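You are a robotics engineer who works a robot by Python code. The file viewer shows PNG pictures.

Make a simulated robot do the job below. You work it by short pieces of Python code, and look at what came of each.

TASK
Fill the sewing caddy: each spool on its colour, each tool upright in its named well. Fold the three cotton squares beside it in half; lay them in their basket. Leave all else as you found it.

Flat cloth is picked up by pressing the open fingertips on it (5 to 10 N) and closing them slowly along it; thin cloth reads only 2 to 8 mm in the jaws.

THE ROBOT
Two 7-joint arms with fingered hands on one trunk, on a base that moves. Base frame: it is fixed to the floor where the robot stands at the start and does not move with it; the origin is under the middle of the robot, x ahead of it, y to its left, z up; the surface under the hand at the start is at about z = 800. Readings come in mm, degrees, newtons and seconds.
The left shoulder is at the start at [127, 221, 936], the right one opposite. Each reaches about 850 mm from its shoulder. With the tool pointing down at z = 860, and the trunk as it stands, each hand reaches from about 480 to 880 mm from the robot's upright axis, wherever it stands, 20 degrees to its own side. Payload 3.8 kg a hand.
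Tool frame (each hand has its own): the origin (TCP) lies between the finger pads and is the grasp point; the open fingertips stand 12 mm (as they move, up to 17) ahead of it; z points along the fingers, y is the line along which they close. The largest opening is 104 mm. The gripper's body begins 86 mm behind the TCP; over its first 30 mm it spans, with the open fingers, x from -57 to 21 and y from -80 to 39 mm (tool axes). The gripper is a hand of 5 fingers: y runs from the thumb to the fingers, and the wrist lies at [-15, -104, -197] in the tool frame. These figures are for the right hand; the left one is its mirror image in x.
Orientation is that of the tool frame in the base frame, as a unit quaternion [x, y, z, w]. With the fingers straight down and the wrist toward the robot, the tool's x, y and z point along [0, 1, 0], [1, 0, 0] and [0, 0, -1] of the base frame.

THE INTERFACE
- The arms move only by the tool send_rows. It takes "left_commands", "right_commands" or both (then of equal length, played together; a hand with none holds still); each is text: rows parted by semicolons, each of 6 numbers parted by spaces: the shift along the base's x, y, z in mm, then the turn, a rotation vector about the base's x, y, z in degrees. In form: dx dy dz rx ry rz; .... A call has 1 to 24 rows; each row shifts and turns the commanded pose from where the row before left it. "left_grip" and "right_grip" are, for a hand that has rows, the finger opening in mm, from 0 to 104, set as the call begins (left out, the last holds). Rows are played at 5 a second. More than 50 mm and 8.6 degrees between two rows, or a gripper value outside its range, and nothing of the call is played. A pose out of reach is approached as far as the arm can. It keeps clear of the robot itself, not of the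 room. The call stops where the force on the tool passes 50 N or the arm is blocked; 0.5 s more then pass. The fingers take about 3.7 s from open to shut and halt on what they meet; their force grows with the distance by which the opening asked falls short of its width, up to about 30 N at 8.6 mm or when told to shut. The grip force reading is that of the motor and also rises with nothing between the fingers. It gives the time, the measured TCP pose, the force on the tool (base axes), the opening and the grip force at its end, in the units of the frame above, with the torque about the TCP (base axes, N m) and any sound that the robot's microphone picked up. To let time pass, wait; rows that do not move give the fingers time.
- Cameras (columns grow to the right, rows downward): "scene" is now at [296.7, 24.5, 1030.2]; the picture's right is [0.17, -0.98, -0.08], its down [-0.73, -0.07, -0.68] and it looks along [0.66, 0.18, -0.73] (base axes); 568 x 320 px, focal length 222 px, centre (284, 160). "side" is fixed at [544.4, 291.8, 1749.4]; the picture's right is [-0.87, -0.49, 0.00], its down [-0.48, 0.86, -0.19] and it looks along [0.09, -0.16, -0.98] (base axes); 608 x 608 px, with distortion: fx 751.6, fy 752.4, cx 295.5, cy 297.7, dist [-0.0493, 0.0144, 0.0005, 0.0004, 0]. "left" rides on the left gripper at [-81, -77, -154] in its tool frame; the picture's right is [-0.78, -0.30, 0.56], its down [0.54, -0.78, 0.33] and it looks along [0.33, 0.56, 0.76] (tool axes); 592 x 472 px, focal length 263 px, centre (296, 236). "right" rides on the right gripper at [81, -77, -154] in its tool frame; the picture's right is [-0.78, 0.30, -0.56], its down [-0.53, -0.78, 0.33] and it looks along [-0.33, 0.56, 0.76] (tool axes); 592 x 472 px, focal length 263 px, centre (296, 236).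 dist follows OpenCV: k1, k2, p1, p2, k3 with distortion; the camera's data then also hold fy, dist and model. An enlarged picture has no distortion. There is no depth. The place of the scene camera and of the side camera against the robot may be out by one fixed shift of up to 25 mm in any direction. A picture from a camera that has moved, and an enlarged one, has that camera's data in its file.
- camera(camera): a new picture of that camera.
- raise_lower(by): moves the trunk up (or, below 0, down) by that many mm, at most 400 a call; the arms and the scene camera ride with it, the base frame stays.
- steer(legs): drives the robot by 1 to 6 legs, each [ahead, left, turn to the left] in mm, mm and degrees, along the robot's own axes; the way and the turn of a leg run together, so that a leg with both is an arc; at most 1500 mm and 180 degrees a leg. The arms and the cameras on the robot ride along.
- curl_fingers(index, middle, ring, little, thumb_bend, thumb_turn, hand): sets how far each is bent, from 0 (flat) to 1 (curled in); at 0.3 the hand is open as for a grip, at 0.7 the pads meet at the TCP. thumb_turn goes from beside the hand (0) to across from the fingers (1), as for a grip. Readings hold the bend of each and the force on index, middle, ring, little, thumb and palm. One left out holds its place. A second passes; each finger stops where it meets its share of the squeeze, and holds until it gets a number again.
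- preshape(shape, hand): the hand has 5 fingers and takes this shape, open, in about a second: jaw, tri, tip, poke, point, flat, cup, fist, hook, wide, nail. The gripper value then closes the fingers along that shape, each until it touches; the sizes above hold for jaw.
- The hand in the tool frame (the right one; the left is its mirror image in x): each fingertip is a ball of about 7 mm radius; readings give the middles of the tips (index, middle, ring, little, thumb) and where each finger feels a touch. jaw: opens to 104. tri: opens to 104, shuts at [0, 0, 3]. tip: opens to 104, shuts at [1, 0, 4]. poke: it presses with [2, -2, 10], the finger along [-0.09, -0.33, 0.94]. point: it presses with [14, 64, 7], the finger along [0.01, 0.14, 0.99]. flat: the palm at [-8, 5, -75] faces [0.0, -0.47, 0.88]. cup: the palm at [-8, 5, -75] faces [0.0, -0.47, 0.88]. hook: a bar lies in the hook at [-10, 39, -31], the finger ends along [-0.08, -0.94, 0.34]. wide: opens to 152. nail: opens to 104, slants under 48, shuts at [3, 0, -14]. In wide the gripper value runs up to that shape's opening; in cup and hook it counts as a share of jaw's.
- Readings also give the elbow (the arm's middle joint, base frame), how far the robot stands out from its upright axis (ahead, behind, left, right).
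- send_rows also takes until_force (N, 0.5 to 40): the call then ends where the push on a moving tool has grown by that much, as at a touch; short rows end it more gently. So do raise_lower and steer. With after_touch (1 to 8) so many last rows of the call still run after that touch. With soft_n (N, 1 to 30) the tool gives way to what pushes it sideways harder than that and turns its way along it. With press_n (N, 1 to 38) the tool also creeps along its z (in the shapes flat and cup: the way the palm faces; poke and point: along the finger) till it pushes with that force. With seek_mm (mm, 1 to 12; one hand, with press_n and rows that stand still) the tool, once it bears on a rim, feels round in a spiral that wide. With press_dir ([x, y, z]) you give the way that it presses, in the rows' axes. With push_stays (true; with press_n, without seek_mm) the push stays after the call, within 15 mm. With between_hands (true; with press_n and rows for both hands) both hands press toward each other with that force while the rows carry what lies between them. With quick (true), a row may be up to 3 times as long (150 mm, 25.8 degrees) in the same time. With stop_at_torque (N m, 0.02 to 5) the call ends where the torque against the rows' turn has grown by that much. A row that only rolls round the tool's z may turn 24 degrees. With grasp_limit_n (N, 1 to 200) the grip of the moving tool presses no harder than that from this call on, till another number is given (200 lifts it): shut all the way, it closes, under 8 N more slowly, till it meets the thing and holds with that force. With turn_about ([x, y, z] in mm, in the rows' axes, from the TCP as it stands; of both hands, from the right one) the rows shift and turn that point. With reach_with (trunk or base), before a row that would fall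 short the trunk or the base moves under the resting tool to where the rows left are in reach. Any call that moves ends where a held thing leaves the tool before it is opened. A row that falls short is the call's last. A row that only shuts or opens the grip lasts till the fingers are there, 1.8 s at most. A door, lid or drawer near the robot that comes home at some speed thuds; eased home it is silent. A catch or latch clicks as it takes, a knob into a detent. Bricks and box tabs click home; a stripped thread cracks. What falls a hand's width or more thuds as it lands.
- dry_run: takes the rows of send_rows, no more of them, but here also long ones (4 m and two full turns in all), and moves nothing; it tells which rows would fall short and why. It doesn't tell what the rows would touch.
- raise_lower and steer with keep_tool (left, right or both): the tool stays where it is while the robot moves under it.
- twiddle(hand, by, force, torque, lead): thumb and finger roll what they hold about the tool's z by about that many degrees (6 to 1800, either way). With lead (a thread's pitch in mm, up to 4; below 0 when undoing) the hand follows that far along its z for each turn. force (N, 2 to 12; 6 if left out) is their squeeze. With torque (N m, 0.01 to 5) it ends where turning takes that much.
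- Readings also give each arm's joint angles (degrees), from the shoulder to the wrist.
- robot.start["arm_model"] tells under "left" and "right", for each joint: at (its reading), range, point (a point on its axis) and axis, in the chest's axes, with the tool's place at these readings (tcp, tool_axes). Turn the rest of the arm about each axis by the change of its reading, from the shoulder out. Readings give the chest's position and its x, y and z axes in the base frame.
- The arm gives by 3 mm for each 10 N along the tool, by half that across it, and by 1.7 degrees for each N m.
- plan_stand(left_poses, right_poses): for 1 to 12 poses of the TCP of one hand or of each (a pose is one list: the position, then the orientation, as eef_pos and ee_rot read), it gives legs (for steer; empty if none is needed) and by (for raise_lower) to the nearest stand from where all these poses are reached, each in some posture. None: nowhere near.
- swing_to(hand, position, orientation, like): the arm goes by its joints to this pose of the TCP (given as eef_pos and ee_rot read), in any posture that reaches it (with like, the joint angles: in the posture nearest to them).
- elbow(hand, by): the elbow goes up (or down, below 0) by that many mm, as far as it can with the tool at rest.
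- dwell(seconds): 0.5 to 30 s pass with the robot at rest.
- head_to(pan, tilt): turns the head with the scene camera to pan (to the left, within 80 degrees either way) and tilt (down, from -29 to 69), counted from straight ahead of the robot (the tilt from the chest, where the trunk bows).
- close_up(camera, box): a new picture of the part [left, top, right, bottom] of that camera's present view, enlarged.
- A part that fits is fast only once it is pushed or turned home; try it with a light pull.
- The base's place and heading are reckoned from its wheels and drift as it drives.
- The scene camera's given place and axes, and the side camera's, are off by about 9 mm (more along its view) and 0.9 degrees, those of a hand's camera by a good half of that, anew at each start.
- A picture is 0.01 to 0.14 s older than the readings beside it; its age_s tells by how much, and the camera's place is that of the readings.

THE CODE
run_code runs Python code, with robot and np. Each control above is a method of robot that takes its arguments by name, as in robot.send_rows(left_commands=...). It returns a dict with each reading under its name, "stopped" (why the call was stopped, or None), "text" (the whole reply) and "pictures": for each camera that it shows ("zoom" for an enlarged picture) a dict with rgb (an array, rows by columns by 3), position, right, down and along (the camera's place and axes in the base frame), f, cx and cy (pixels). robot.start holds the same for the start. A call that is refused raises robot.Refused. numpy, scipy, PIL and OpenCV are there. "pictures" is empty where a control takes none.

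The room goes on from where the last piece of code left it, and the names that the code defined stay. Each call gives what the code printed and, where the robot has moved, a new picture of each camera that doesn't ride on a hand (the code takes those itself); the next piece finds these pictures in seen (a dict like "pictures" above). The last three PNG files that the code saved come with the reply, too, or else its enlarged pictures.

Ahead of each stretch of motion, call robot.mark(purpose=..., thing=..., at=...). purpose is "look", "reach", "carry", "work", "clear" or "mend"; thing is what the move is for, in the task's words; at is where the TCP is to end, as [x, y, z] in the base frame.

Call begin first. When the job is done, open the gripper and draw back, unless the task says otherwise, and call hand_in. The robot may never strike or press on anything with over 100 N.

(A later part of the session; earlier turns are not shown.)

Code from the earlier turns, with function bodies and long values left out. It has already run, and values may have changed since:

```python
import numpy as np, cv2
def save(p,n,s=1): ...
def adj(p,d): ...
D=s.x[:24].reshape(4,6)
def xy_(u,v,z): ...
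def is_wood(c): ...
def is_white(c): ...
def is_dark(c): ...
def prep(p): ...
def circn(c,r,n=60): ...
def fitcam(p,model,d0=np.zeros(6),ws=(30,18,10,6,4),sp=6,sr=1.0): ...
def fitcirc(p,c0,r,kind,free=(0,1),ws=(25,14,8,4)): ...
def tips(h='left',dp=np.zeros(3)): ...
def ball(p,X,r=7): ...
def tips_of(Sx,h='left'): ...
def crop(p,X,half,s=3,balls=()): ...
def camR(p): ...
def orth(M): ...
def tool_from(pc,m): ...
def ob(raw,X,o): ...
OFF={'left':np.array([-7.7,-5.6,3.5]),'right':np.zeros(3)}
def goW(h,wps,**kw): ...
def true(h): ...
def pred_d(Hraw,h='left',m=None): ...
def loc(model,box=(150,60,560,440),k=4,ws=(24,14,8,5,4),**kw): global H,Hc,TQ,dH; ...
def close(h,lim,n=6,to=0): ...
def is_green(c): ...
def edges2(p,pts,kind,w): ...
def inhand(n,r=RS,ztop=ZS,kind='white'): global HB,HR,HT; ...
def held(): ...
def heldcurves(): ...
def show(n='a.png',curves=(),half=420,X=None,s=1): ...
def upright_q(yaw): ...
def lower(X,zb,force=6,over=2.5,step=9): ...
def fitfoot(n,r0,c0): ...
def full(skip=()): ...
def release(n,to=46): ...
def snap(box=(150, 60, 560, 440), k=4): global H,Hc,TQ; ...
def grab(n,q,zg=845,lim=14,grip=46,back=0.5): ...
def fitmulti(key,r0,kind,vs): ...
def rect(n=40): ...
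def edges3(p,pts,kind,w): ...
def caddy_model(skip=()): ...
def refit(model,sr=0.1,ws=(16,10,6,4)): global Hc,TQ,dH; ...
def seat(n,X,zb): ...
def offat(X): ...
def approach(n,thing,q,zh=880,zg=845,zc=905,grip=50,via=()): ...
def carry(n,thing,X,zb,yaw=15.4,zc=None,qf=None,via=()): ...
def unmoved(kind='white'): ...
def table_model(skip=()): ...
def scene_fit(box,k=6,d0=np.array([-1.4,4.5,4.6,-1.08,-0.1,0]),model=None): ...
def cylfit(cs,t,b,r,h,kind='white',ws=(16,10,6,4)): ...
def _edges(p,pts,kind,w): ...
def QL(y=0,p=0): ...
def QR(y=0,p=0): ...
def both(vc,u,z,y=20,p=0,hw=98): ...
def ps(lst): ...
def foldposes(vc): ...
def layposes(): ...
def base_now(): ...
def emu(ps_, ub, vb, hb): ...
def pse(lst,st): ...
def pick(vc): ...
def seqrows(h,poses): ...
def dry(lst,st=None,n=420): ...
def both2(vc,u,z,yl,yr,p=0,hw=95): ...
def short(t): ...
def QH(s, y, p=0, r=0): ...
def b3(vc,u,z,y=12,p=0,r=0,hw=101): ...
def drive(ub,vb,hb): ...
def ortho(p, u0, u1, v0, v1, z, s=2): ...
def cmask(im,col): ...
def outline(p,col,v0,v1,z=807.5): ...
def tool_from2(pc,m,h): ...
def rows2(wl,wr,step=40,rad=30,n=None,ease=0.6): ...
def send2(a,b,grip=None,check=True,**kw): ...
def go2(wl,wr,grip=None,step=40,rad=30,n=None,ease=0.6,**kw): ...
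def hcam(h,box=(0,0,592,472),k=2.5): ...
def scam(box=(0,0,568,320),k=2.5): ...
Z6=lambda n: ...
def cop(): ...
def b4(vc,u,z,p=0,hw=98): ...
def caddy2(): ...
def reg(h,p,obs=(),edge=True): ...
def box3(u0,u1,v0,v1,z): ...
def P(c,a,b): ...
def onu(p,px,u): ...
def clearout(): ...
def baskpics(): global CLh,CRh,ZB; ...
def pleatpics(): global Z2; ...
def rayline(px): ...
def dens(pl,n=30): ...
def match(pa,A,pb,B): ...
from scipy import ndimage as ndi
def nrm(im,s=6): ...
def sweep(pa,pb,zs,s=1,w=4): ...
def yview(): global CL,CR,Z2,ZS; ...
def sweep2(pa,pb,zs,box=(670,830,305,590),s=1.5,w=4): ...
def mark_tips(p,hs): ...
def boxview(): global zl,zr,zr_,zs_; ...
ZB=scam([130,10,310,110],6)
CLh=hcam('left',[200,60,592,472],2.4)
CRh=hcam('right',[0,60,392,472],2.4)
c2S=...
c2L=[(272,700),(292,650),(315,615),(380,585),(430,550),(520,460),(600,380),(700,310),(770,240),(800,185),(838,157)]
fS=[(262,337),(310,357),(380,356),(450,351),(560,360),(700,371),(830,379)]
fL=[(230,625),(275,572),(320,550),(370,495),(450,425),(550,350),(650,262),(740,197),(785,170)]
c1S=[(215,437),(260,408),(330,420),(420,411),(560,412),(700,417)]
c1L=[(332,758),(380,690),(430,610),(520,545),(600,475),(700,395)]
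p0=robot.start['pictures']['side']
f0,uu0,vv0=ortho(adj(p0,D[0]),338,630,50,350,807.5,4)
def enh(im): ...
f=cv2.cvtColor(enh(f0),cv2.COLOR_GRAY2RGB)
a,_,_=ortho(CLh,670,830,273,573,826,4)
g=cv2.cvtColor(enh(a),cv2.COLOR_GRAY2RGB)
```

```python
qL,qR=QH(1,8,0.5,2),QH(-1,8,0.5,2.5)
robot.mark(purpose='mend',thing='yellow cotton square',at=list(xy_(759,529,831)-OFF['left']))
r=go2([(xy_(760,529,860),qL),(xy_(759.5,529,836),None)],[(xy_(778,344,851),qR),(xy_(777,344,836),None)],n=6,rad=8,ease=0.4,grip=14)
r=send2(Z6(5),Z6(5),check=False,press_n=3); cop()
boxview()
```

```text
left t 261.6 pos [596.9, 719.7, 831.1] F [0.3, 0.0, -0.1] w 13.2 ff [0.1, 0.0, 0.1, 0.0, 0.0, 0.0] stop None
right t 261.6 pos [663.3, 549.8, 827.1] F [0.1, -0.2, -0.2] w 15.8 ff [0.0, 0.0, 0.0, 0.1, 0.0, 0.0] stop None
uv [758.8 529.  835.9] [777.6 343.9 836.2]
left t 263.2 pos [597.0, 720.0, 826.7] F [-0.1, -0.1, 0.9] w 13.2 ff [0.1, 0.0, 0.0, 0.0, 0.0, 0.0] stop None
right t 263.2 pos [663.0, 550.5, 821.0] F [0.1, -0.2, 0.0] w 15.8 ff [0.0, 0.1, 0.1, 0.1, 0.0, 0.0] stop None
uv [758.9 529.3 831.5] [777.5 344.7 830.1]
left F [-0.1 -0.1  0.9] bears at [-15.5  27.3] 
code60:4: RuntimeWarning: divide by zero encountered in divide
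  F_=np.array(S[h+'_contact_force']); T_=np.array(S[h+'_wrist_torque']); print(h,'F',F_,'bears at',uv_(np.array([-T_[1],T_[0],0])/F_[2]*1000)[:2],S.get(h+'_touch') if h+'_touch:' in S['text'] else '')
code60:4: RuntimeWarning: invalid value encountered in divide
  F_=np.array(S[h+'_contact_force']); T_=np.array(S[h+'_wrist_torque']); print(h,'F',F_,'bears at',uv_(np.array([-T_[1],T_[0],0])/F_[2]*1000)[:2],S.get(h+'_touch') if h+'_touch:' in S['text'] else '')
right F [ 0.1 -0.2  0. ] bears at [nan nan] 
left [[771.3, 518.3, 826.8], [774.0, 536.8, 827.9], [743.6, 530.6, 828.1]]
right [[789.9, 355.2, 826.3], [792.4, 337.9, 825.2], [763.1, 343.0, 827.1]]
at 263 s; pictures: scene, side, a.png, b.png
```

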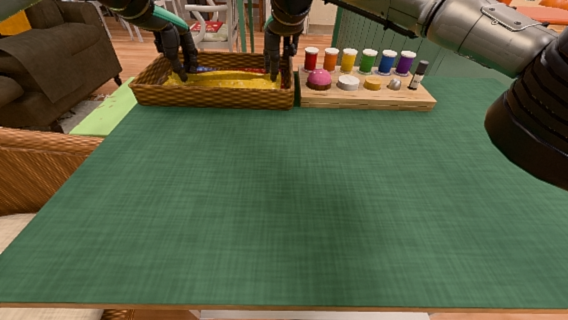

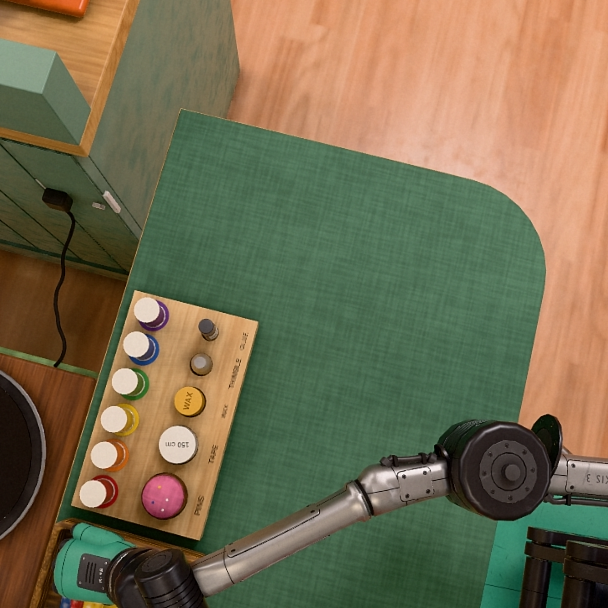

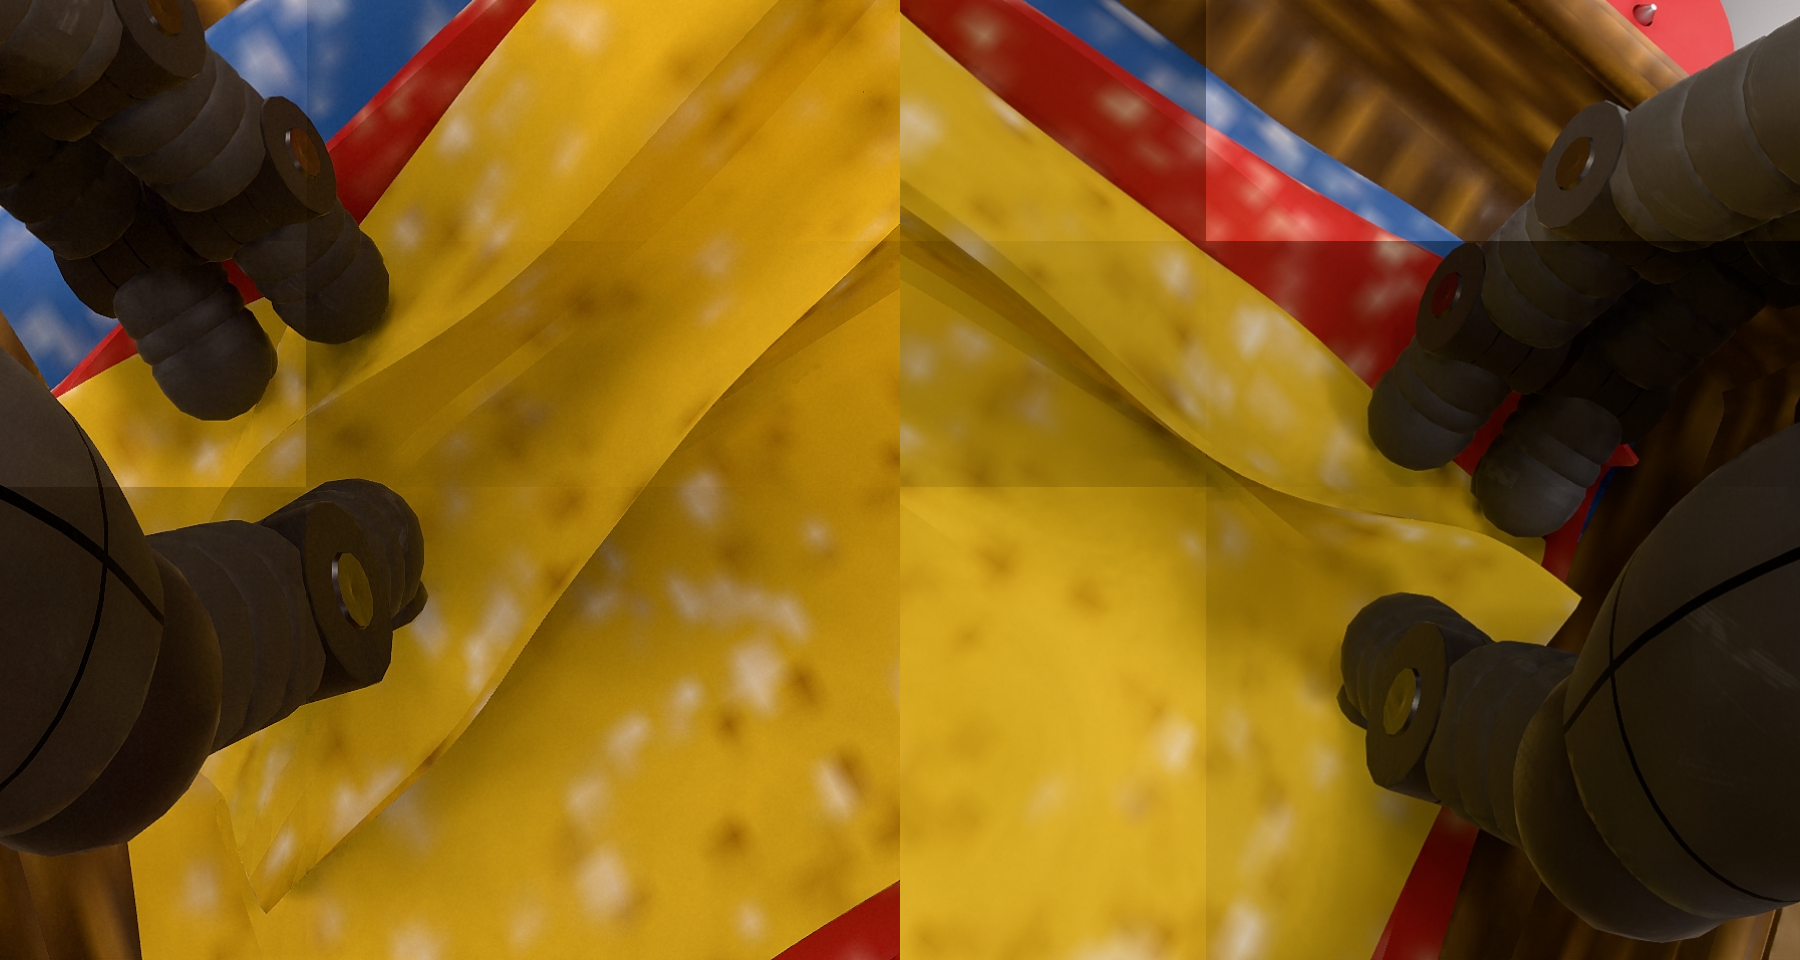

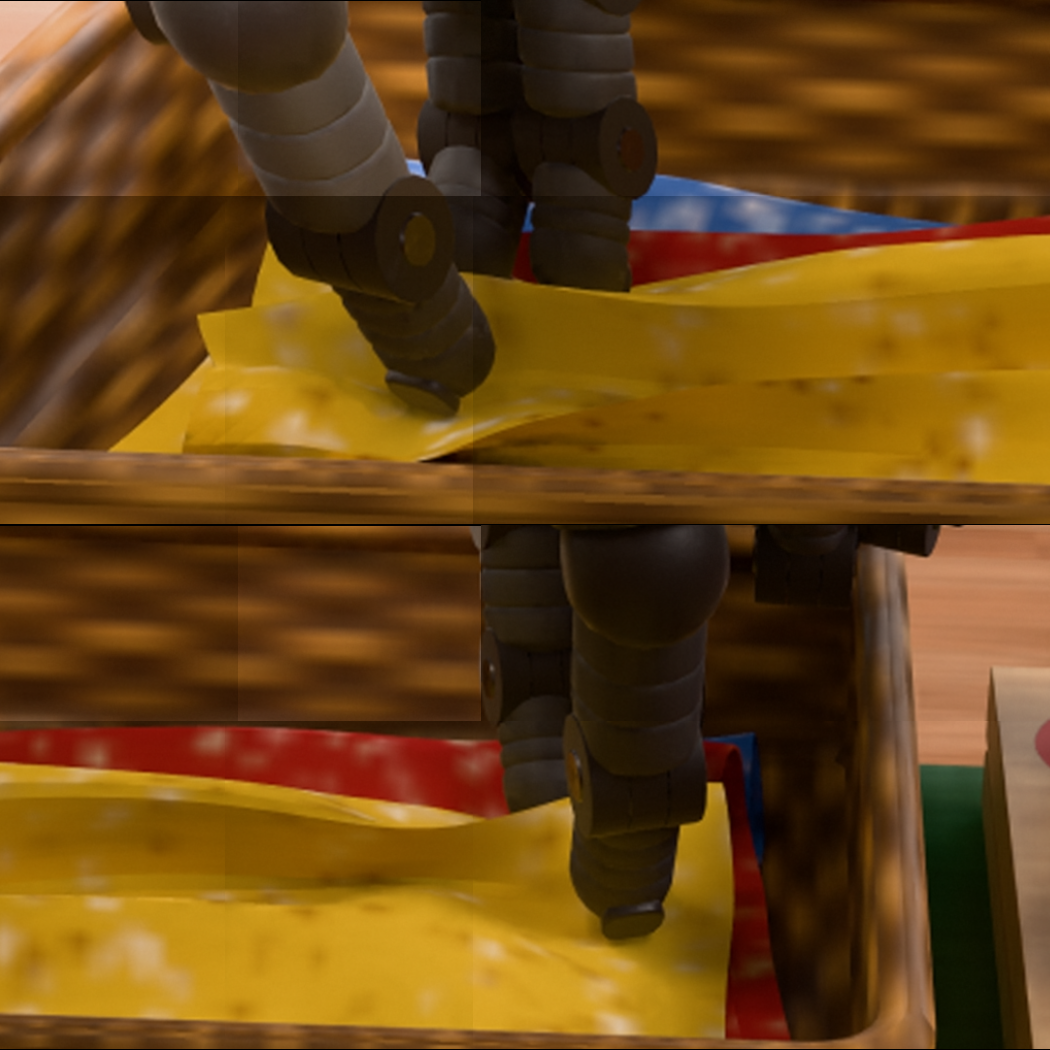

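```python
r=send2(Z6(7),Z6(7),check=False,press_n=2.5); cop()
boxview()
```

```text
left t 265.1 pos [596.9, 720.0, 823.8] F [0.2, -0.2, 0.7] w 12.3 ff [0.0, 0.0, 0.0, 0.0, 0.1, 0.1] stop None
right t 265.1 pos [663.3, 550.1, 819.1] F [-0.2, -0.3, 3.3] w 12.1 ff [0.0, 0.1, 0.0, 0.1, 0.0, 0.1] stop None
uv [758.8 529.3 828.6] [777.7 344.2 828.2]
left F [ 0.2 -0.2  0.7] bears at [-53.7  74.1] 
right F [-0.2 -0.3  3.3] bears at [-4.5 -5. ] 
left [[771.2, 519.7, 825.5], [773.9, 536.8, 825.0], [743.5, 530.6, 825.2]]
right [[790.1, 354.7, 824.4], [792.5, 337.4, 823.3], [762.8, 342.6, 825.1]]
at 265 s; pictures: scene, side, a.png, b.png
```

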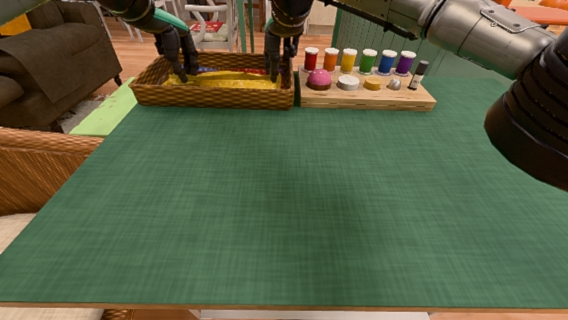

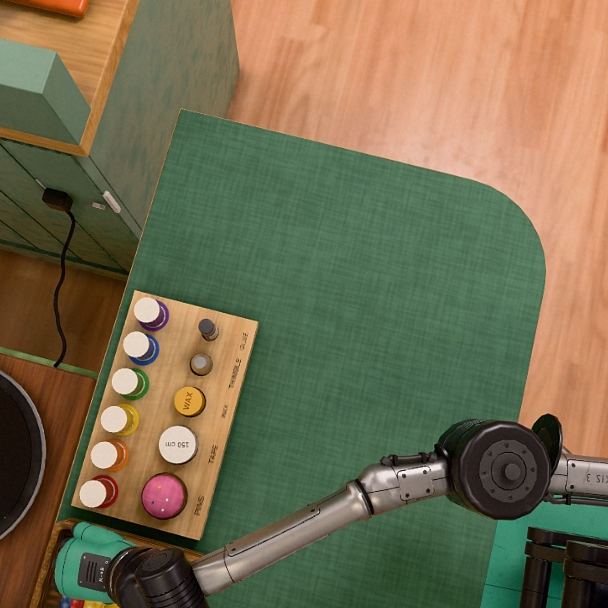

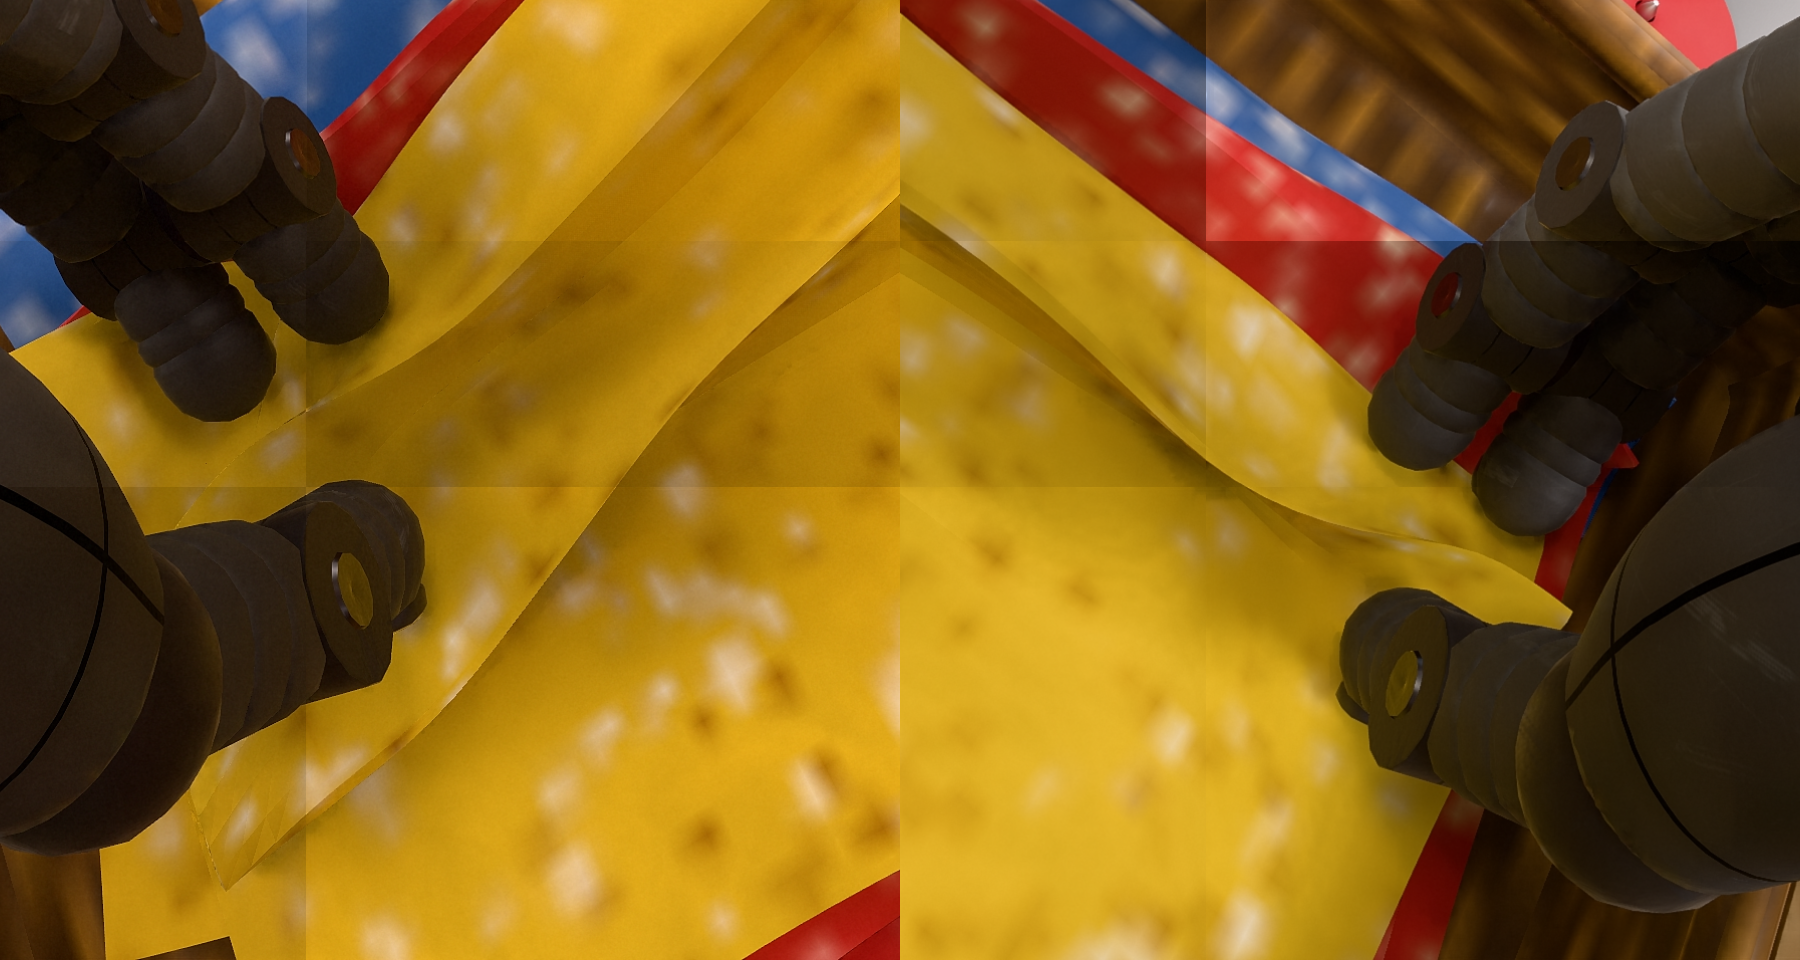

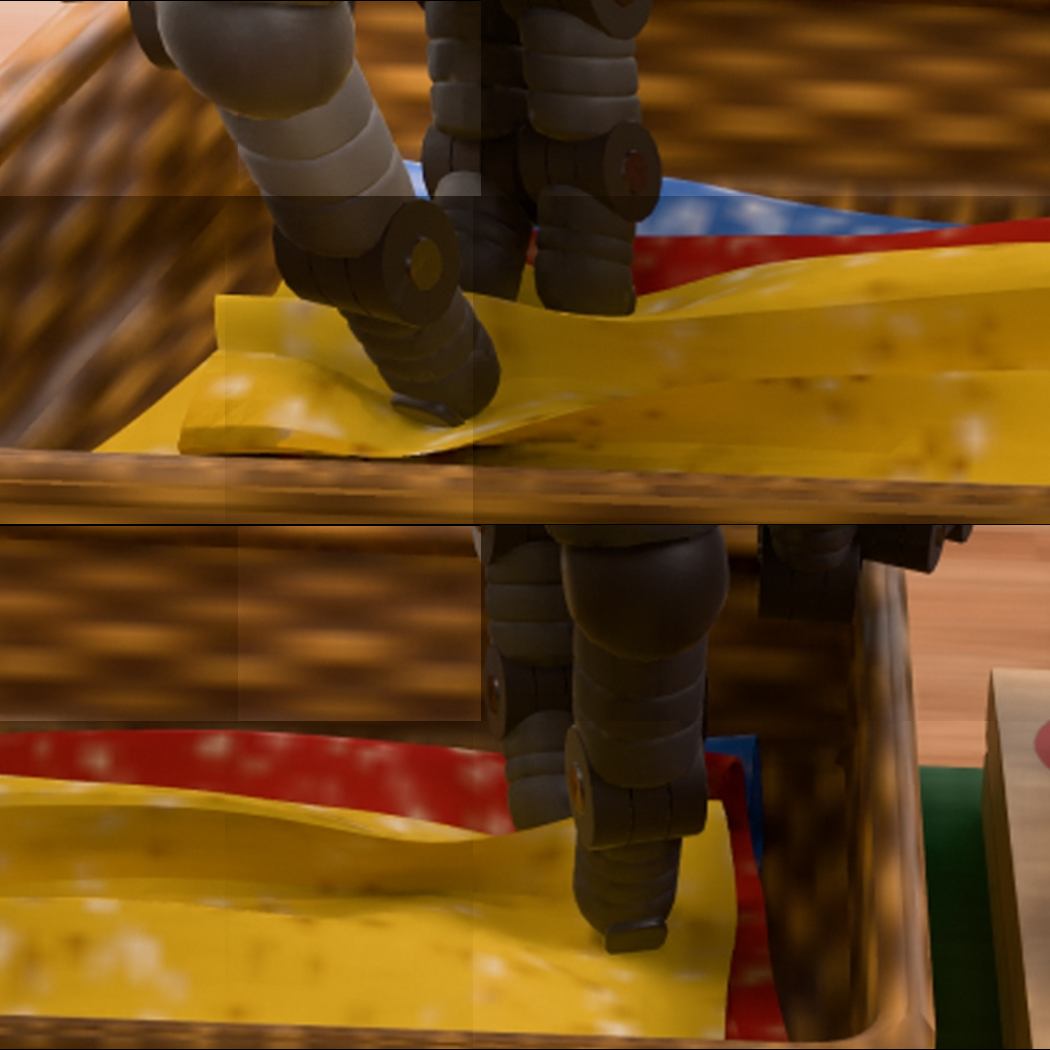

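```python
a=np.zeros((7,6)); a[0,2]=-2
r=send2(a,Z6(7),grip=0,check=False,press_n=2.5,grasp_limit_n=20); cop()
boxview()
```

```text
left t 267.1 pos [597.0, 719.7, 822.4] F [2.0, -0.9, 3.1] w 0.0 ff [0.1, 0.0, 0.1, 0.1, 0.0, 0.0] stop None
right t 267.1 pos [663.0, 550.5, 819.3] F [-0.8, 1.6, 1.5] w 0.0 ff [0.0, 0.1, 0.0, 0.0, 0.1, 0.1] stop None
uv [758.8 529.  827.2] [777.5 344.7 828.4]
left F [ 2.  -0.9  3.1] bears at [-15.   -5.9] 
right F [-0.8  1.6  1.5] bears at [-5.8 29.2] 
left [[759.3, 517.5, 824.3], [763.4, 536.0, 823.6], [749.9, 529.9, 822.2]]
right [[778.1, 354.0, 824.4], [780.9, 335.2, 824.5], [770.9, 343.3, 825.6]]
at 267 s; pictures: scene, side, a.png, b.png
```

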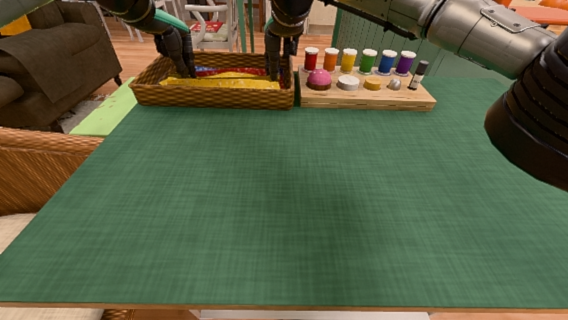

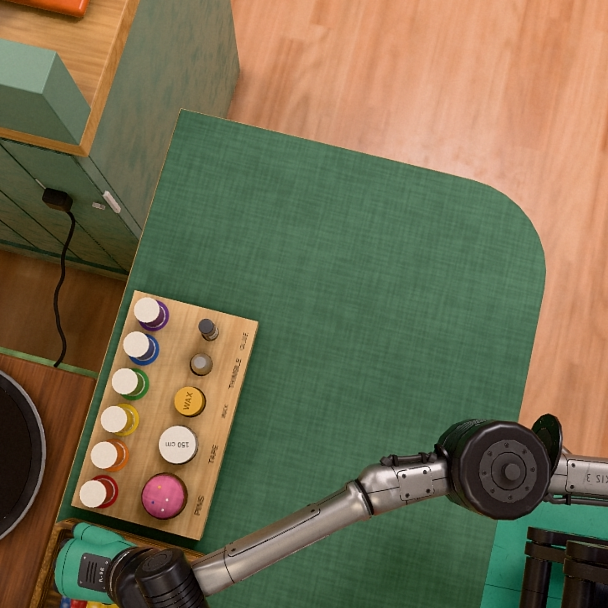

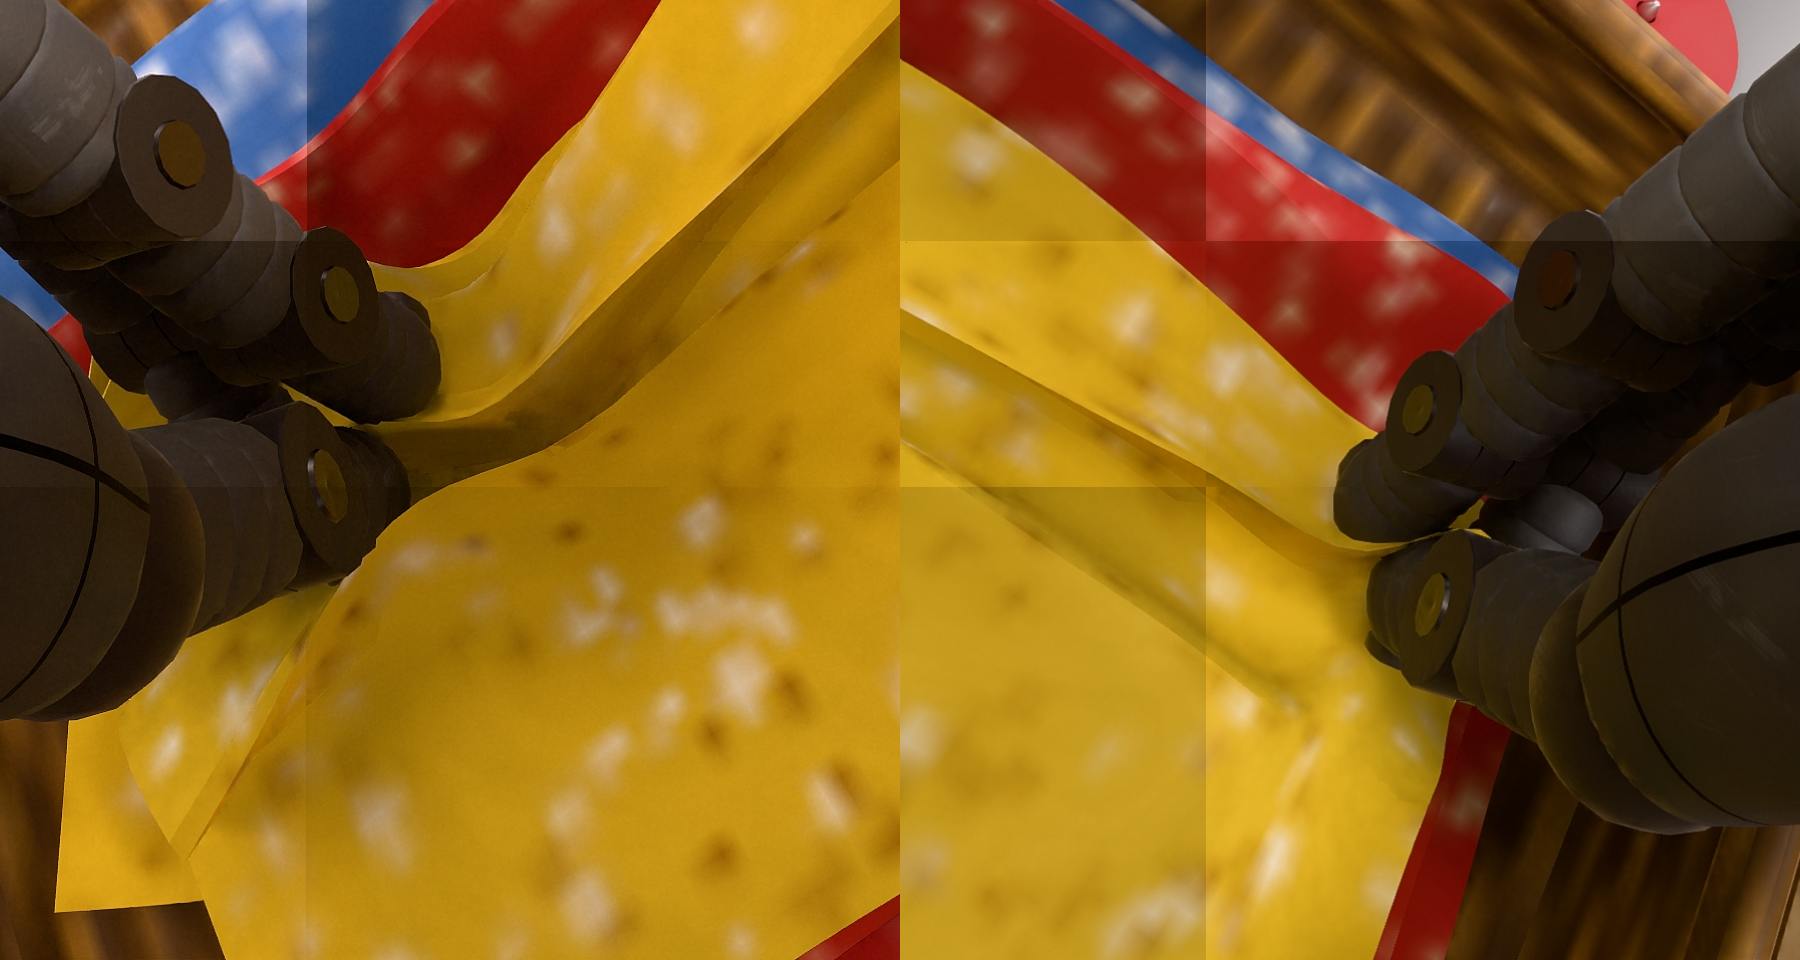

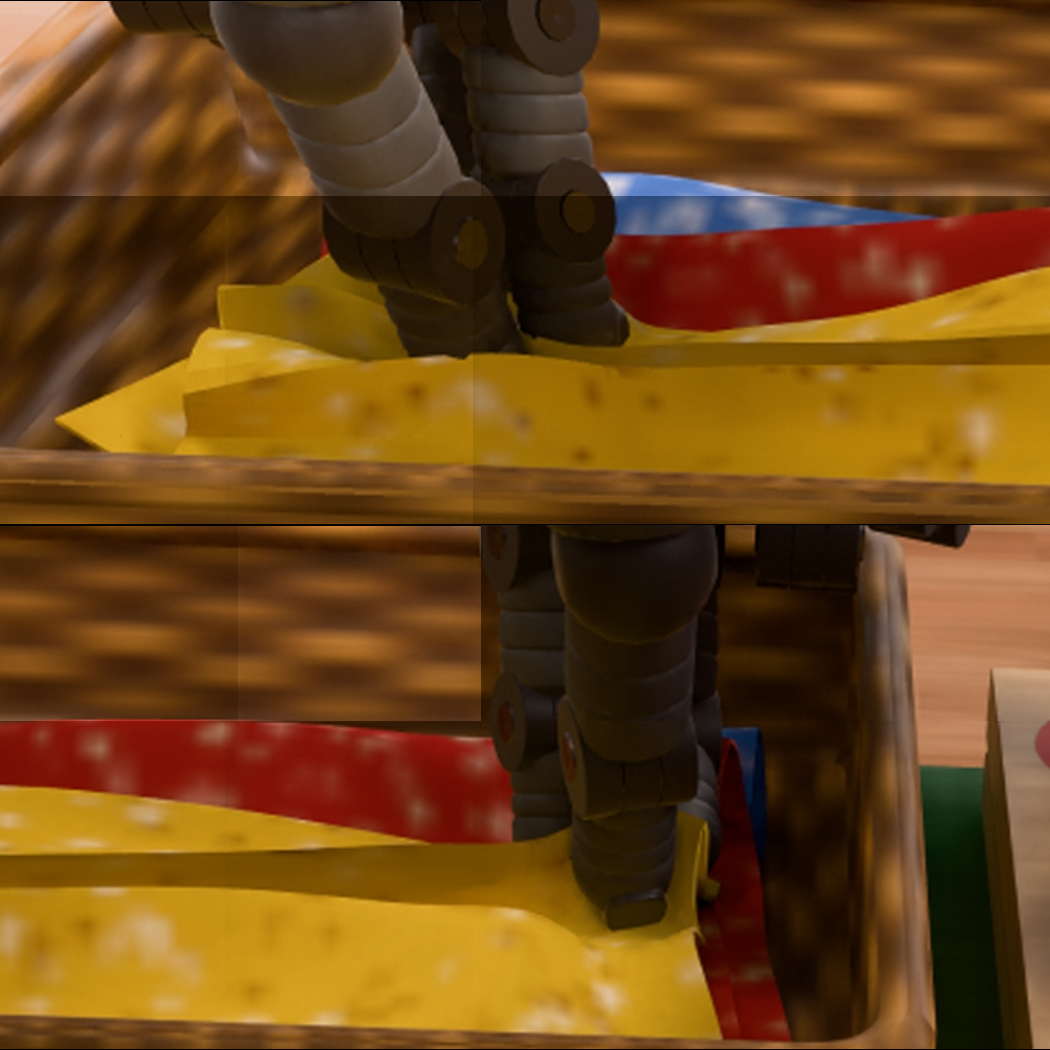

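```python
r=go2([(xy_(759,529,838),None),(xy_(764,529,864),None)],[(xy_(777,344,838),None),(xy_(772,344,864),None)],n=5,rad=5,ease=0.4)
def lview():
    global ZB,CLh,CRh
    ZB=scam([130,0,310,110],6); save(ZB,'a.png')
    CLh=hcam('left',[200,60,592,472],2.4); save(CLh,'b.png')
    CRh=hcam('right',[0,60,392,472],2.4); save(CRh,'c.png')
lview()
```

```text
left t 268.8 pos [602.7, 720.3, 857.3] F [2.4, -3.9, 0.3] w 0.0 ff [0.0, 0.1, 0.0, 0.0, 0.1, 0.1] stop None
right t 268.8 pos [657.3, 549.0, 853.8] F [-1.2, 4.4, -0.2] w 0.0 ff [0.0, 0.1, 0.0, 0.1, 0.0, 0.1] stop None
uv [764.5 528.1 862.1] [771.6 344.8 862.9]
at 273 s; pictures: scene, side, a.png, b.png, c.png
```

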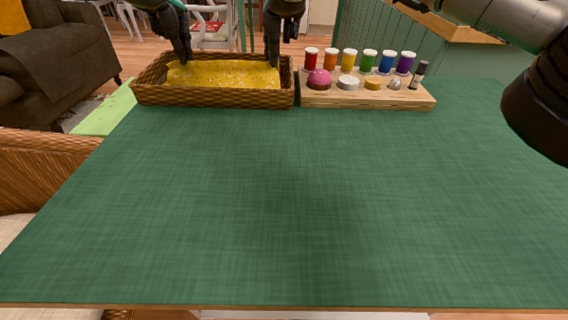

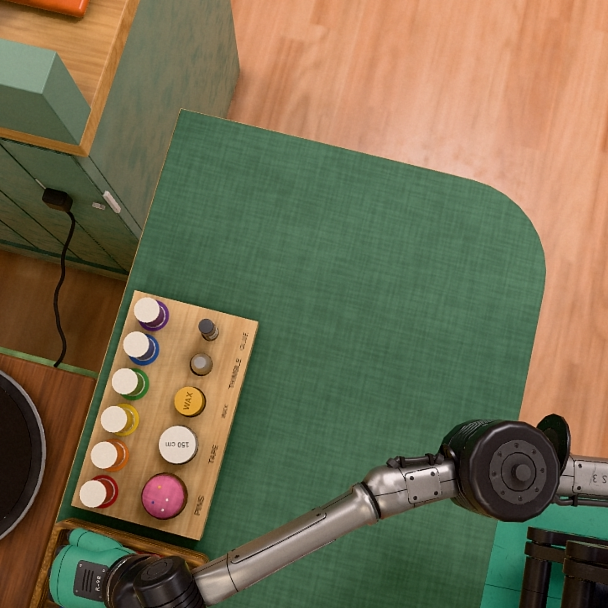

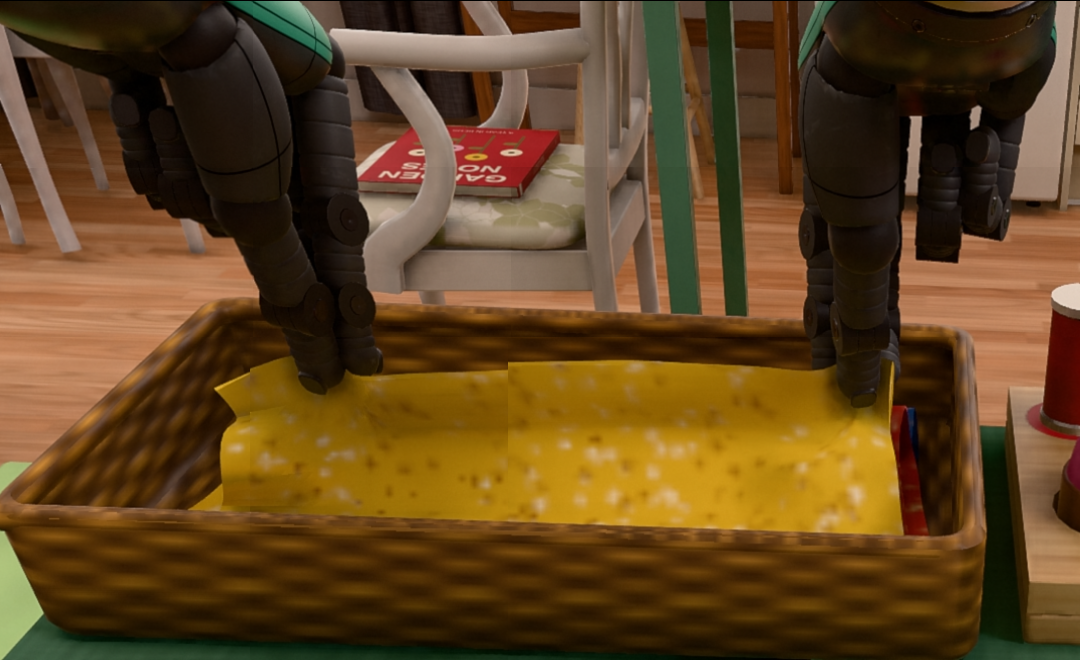

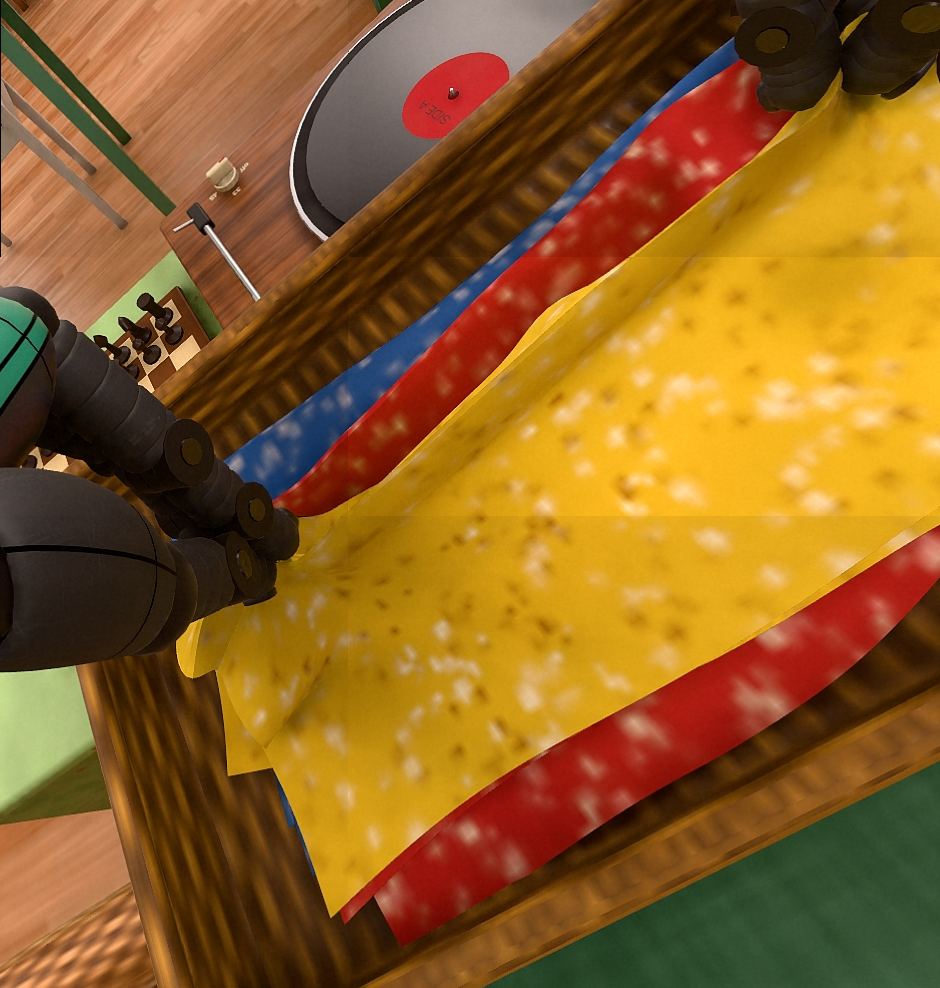

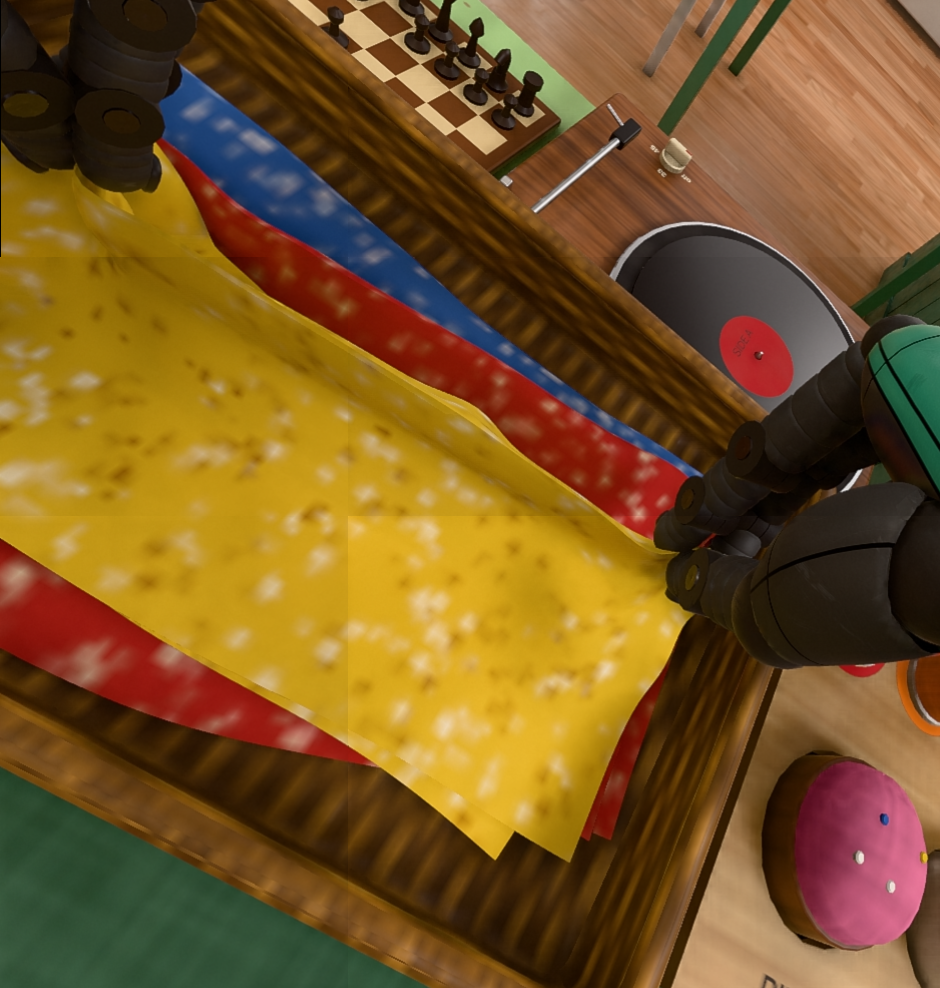

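```python
VL,VR=526,345
qL,qR=QH(1,8,3,4),QH(-1,8,3,4)
robot.mark(purpose='mend',thing='yellow cotton square',at=list(xy_(700,VL,990)-OFF['left']))
r=go2([(xy_(752,VL,920),None),(xy_(728,VL,972),None),(xy_(700,VL,990),qL)],[(xy_(752,VR,920),None),(xy_(728,VR,972),None),(xy_(700,VR,990),qR)],n=10,rad=25,ease=0.4)
lview()
```

```text
left t 275.9 pos [540.4, 701.6, 985.0] F [1.1, -3.2, 0.4] w 0.0 ff [0.0, 0.0, 0.1, 0.0, 0.1, 0.0] stop None
right t 275.9 pos [589.0, 530.1, 981.1] F [-1.1, 3.2, -0.3] w 0.0 ff [0.0, 0.0, 0.0, 0.1, 0.0, 0.1] stop None
uv [699.5 526.6 989.8] [700.7 344.7 990.2]
at 278 s; pictures: scene, side, a.png, b.png, c.png
```

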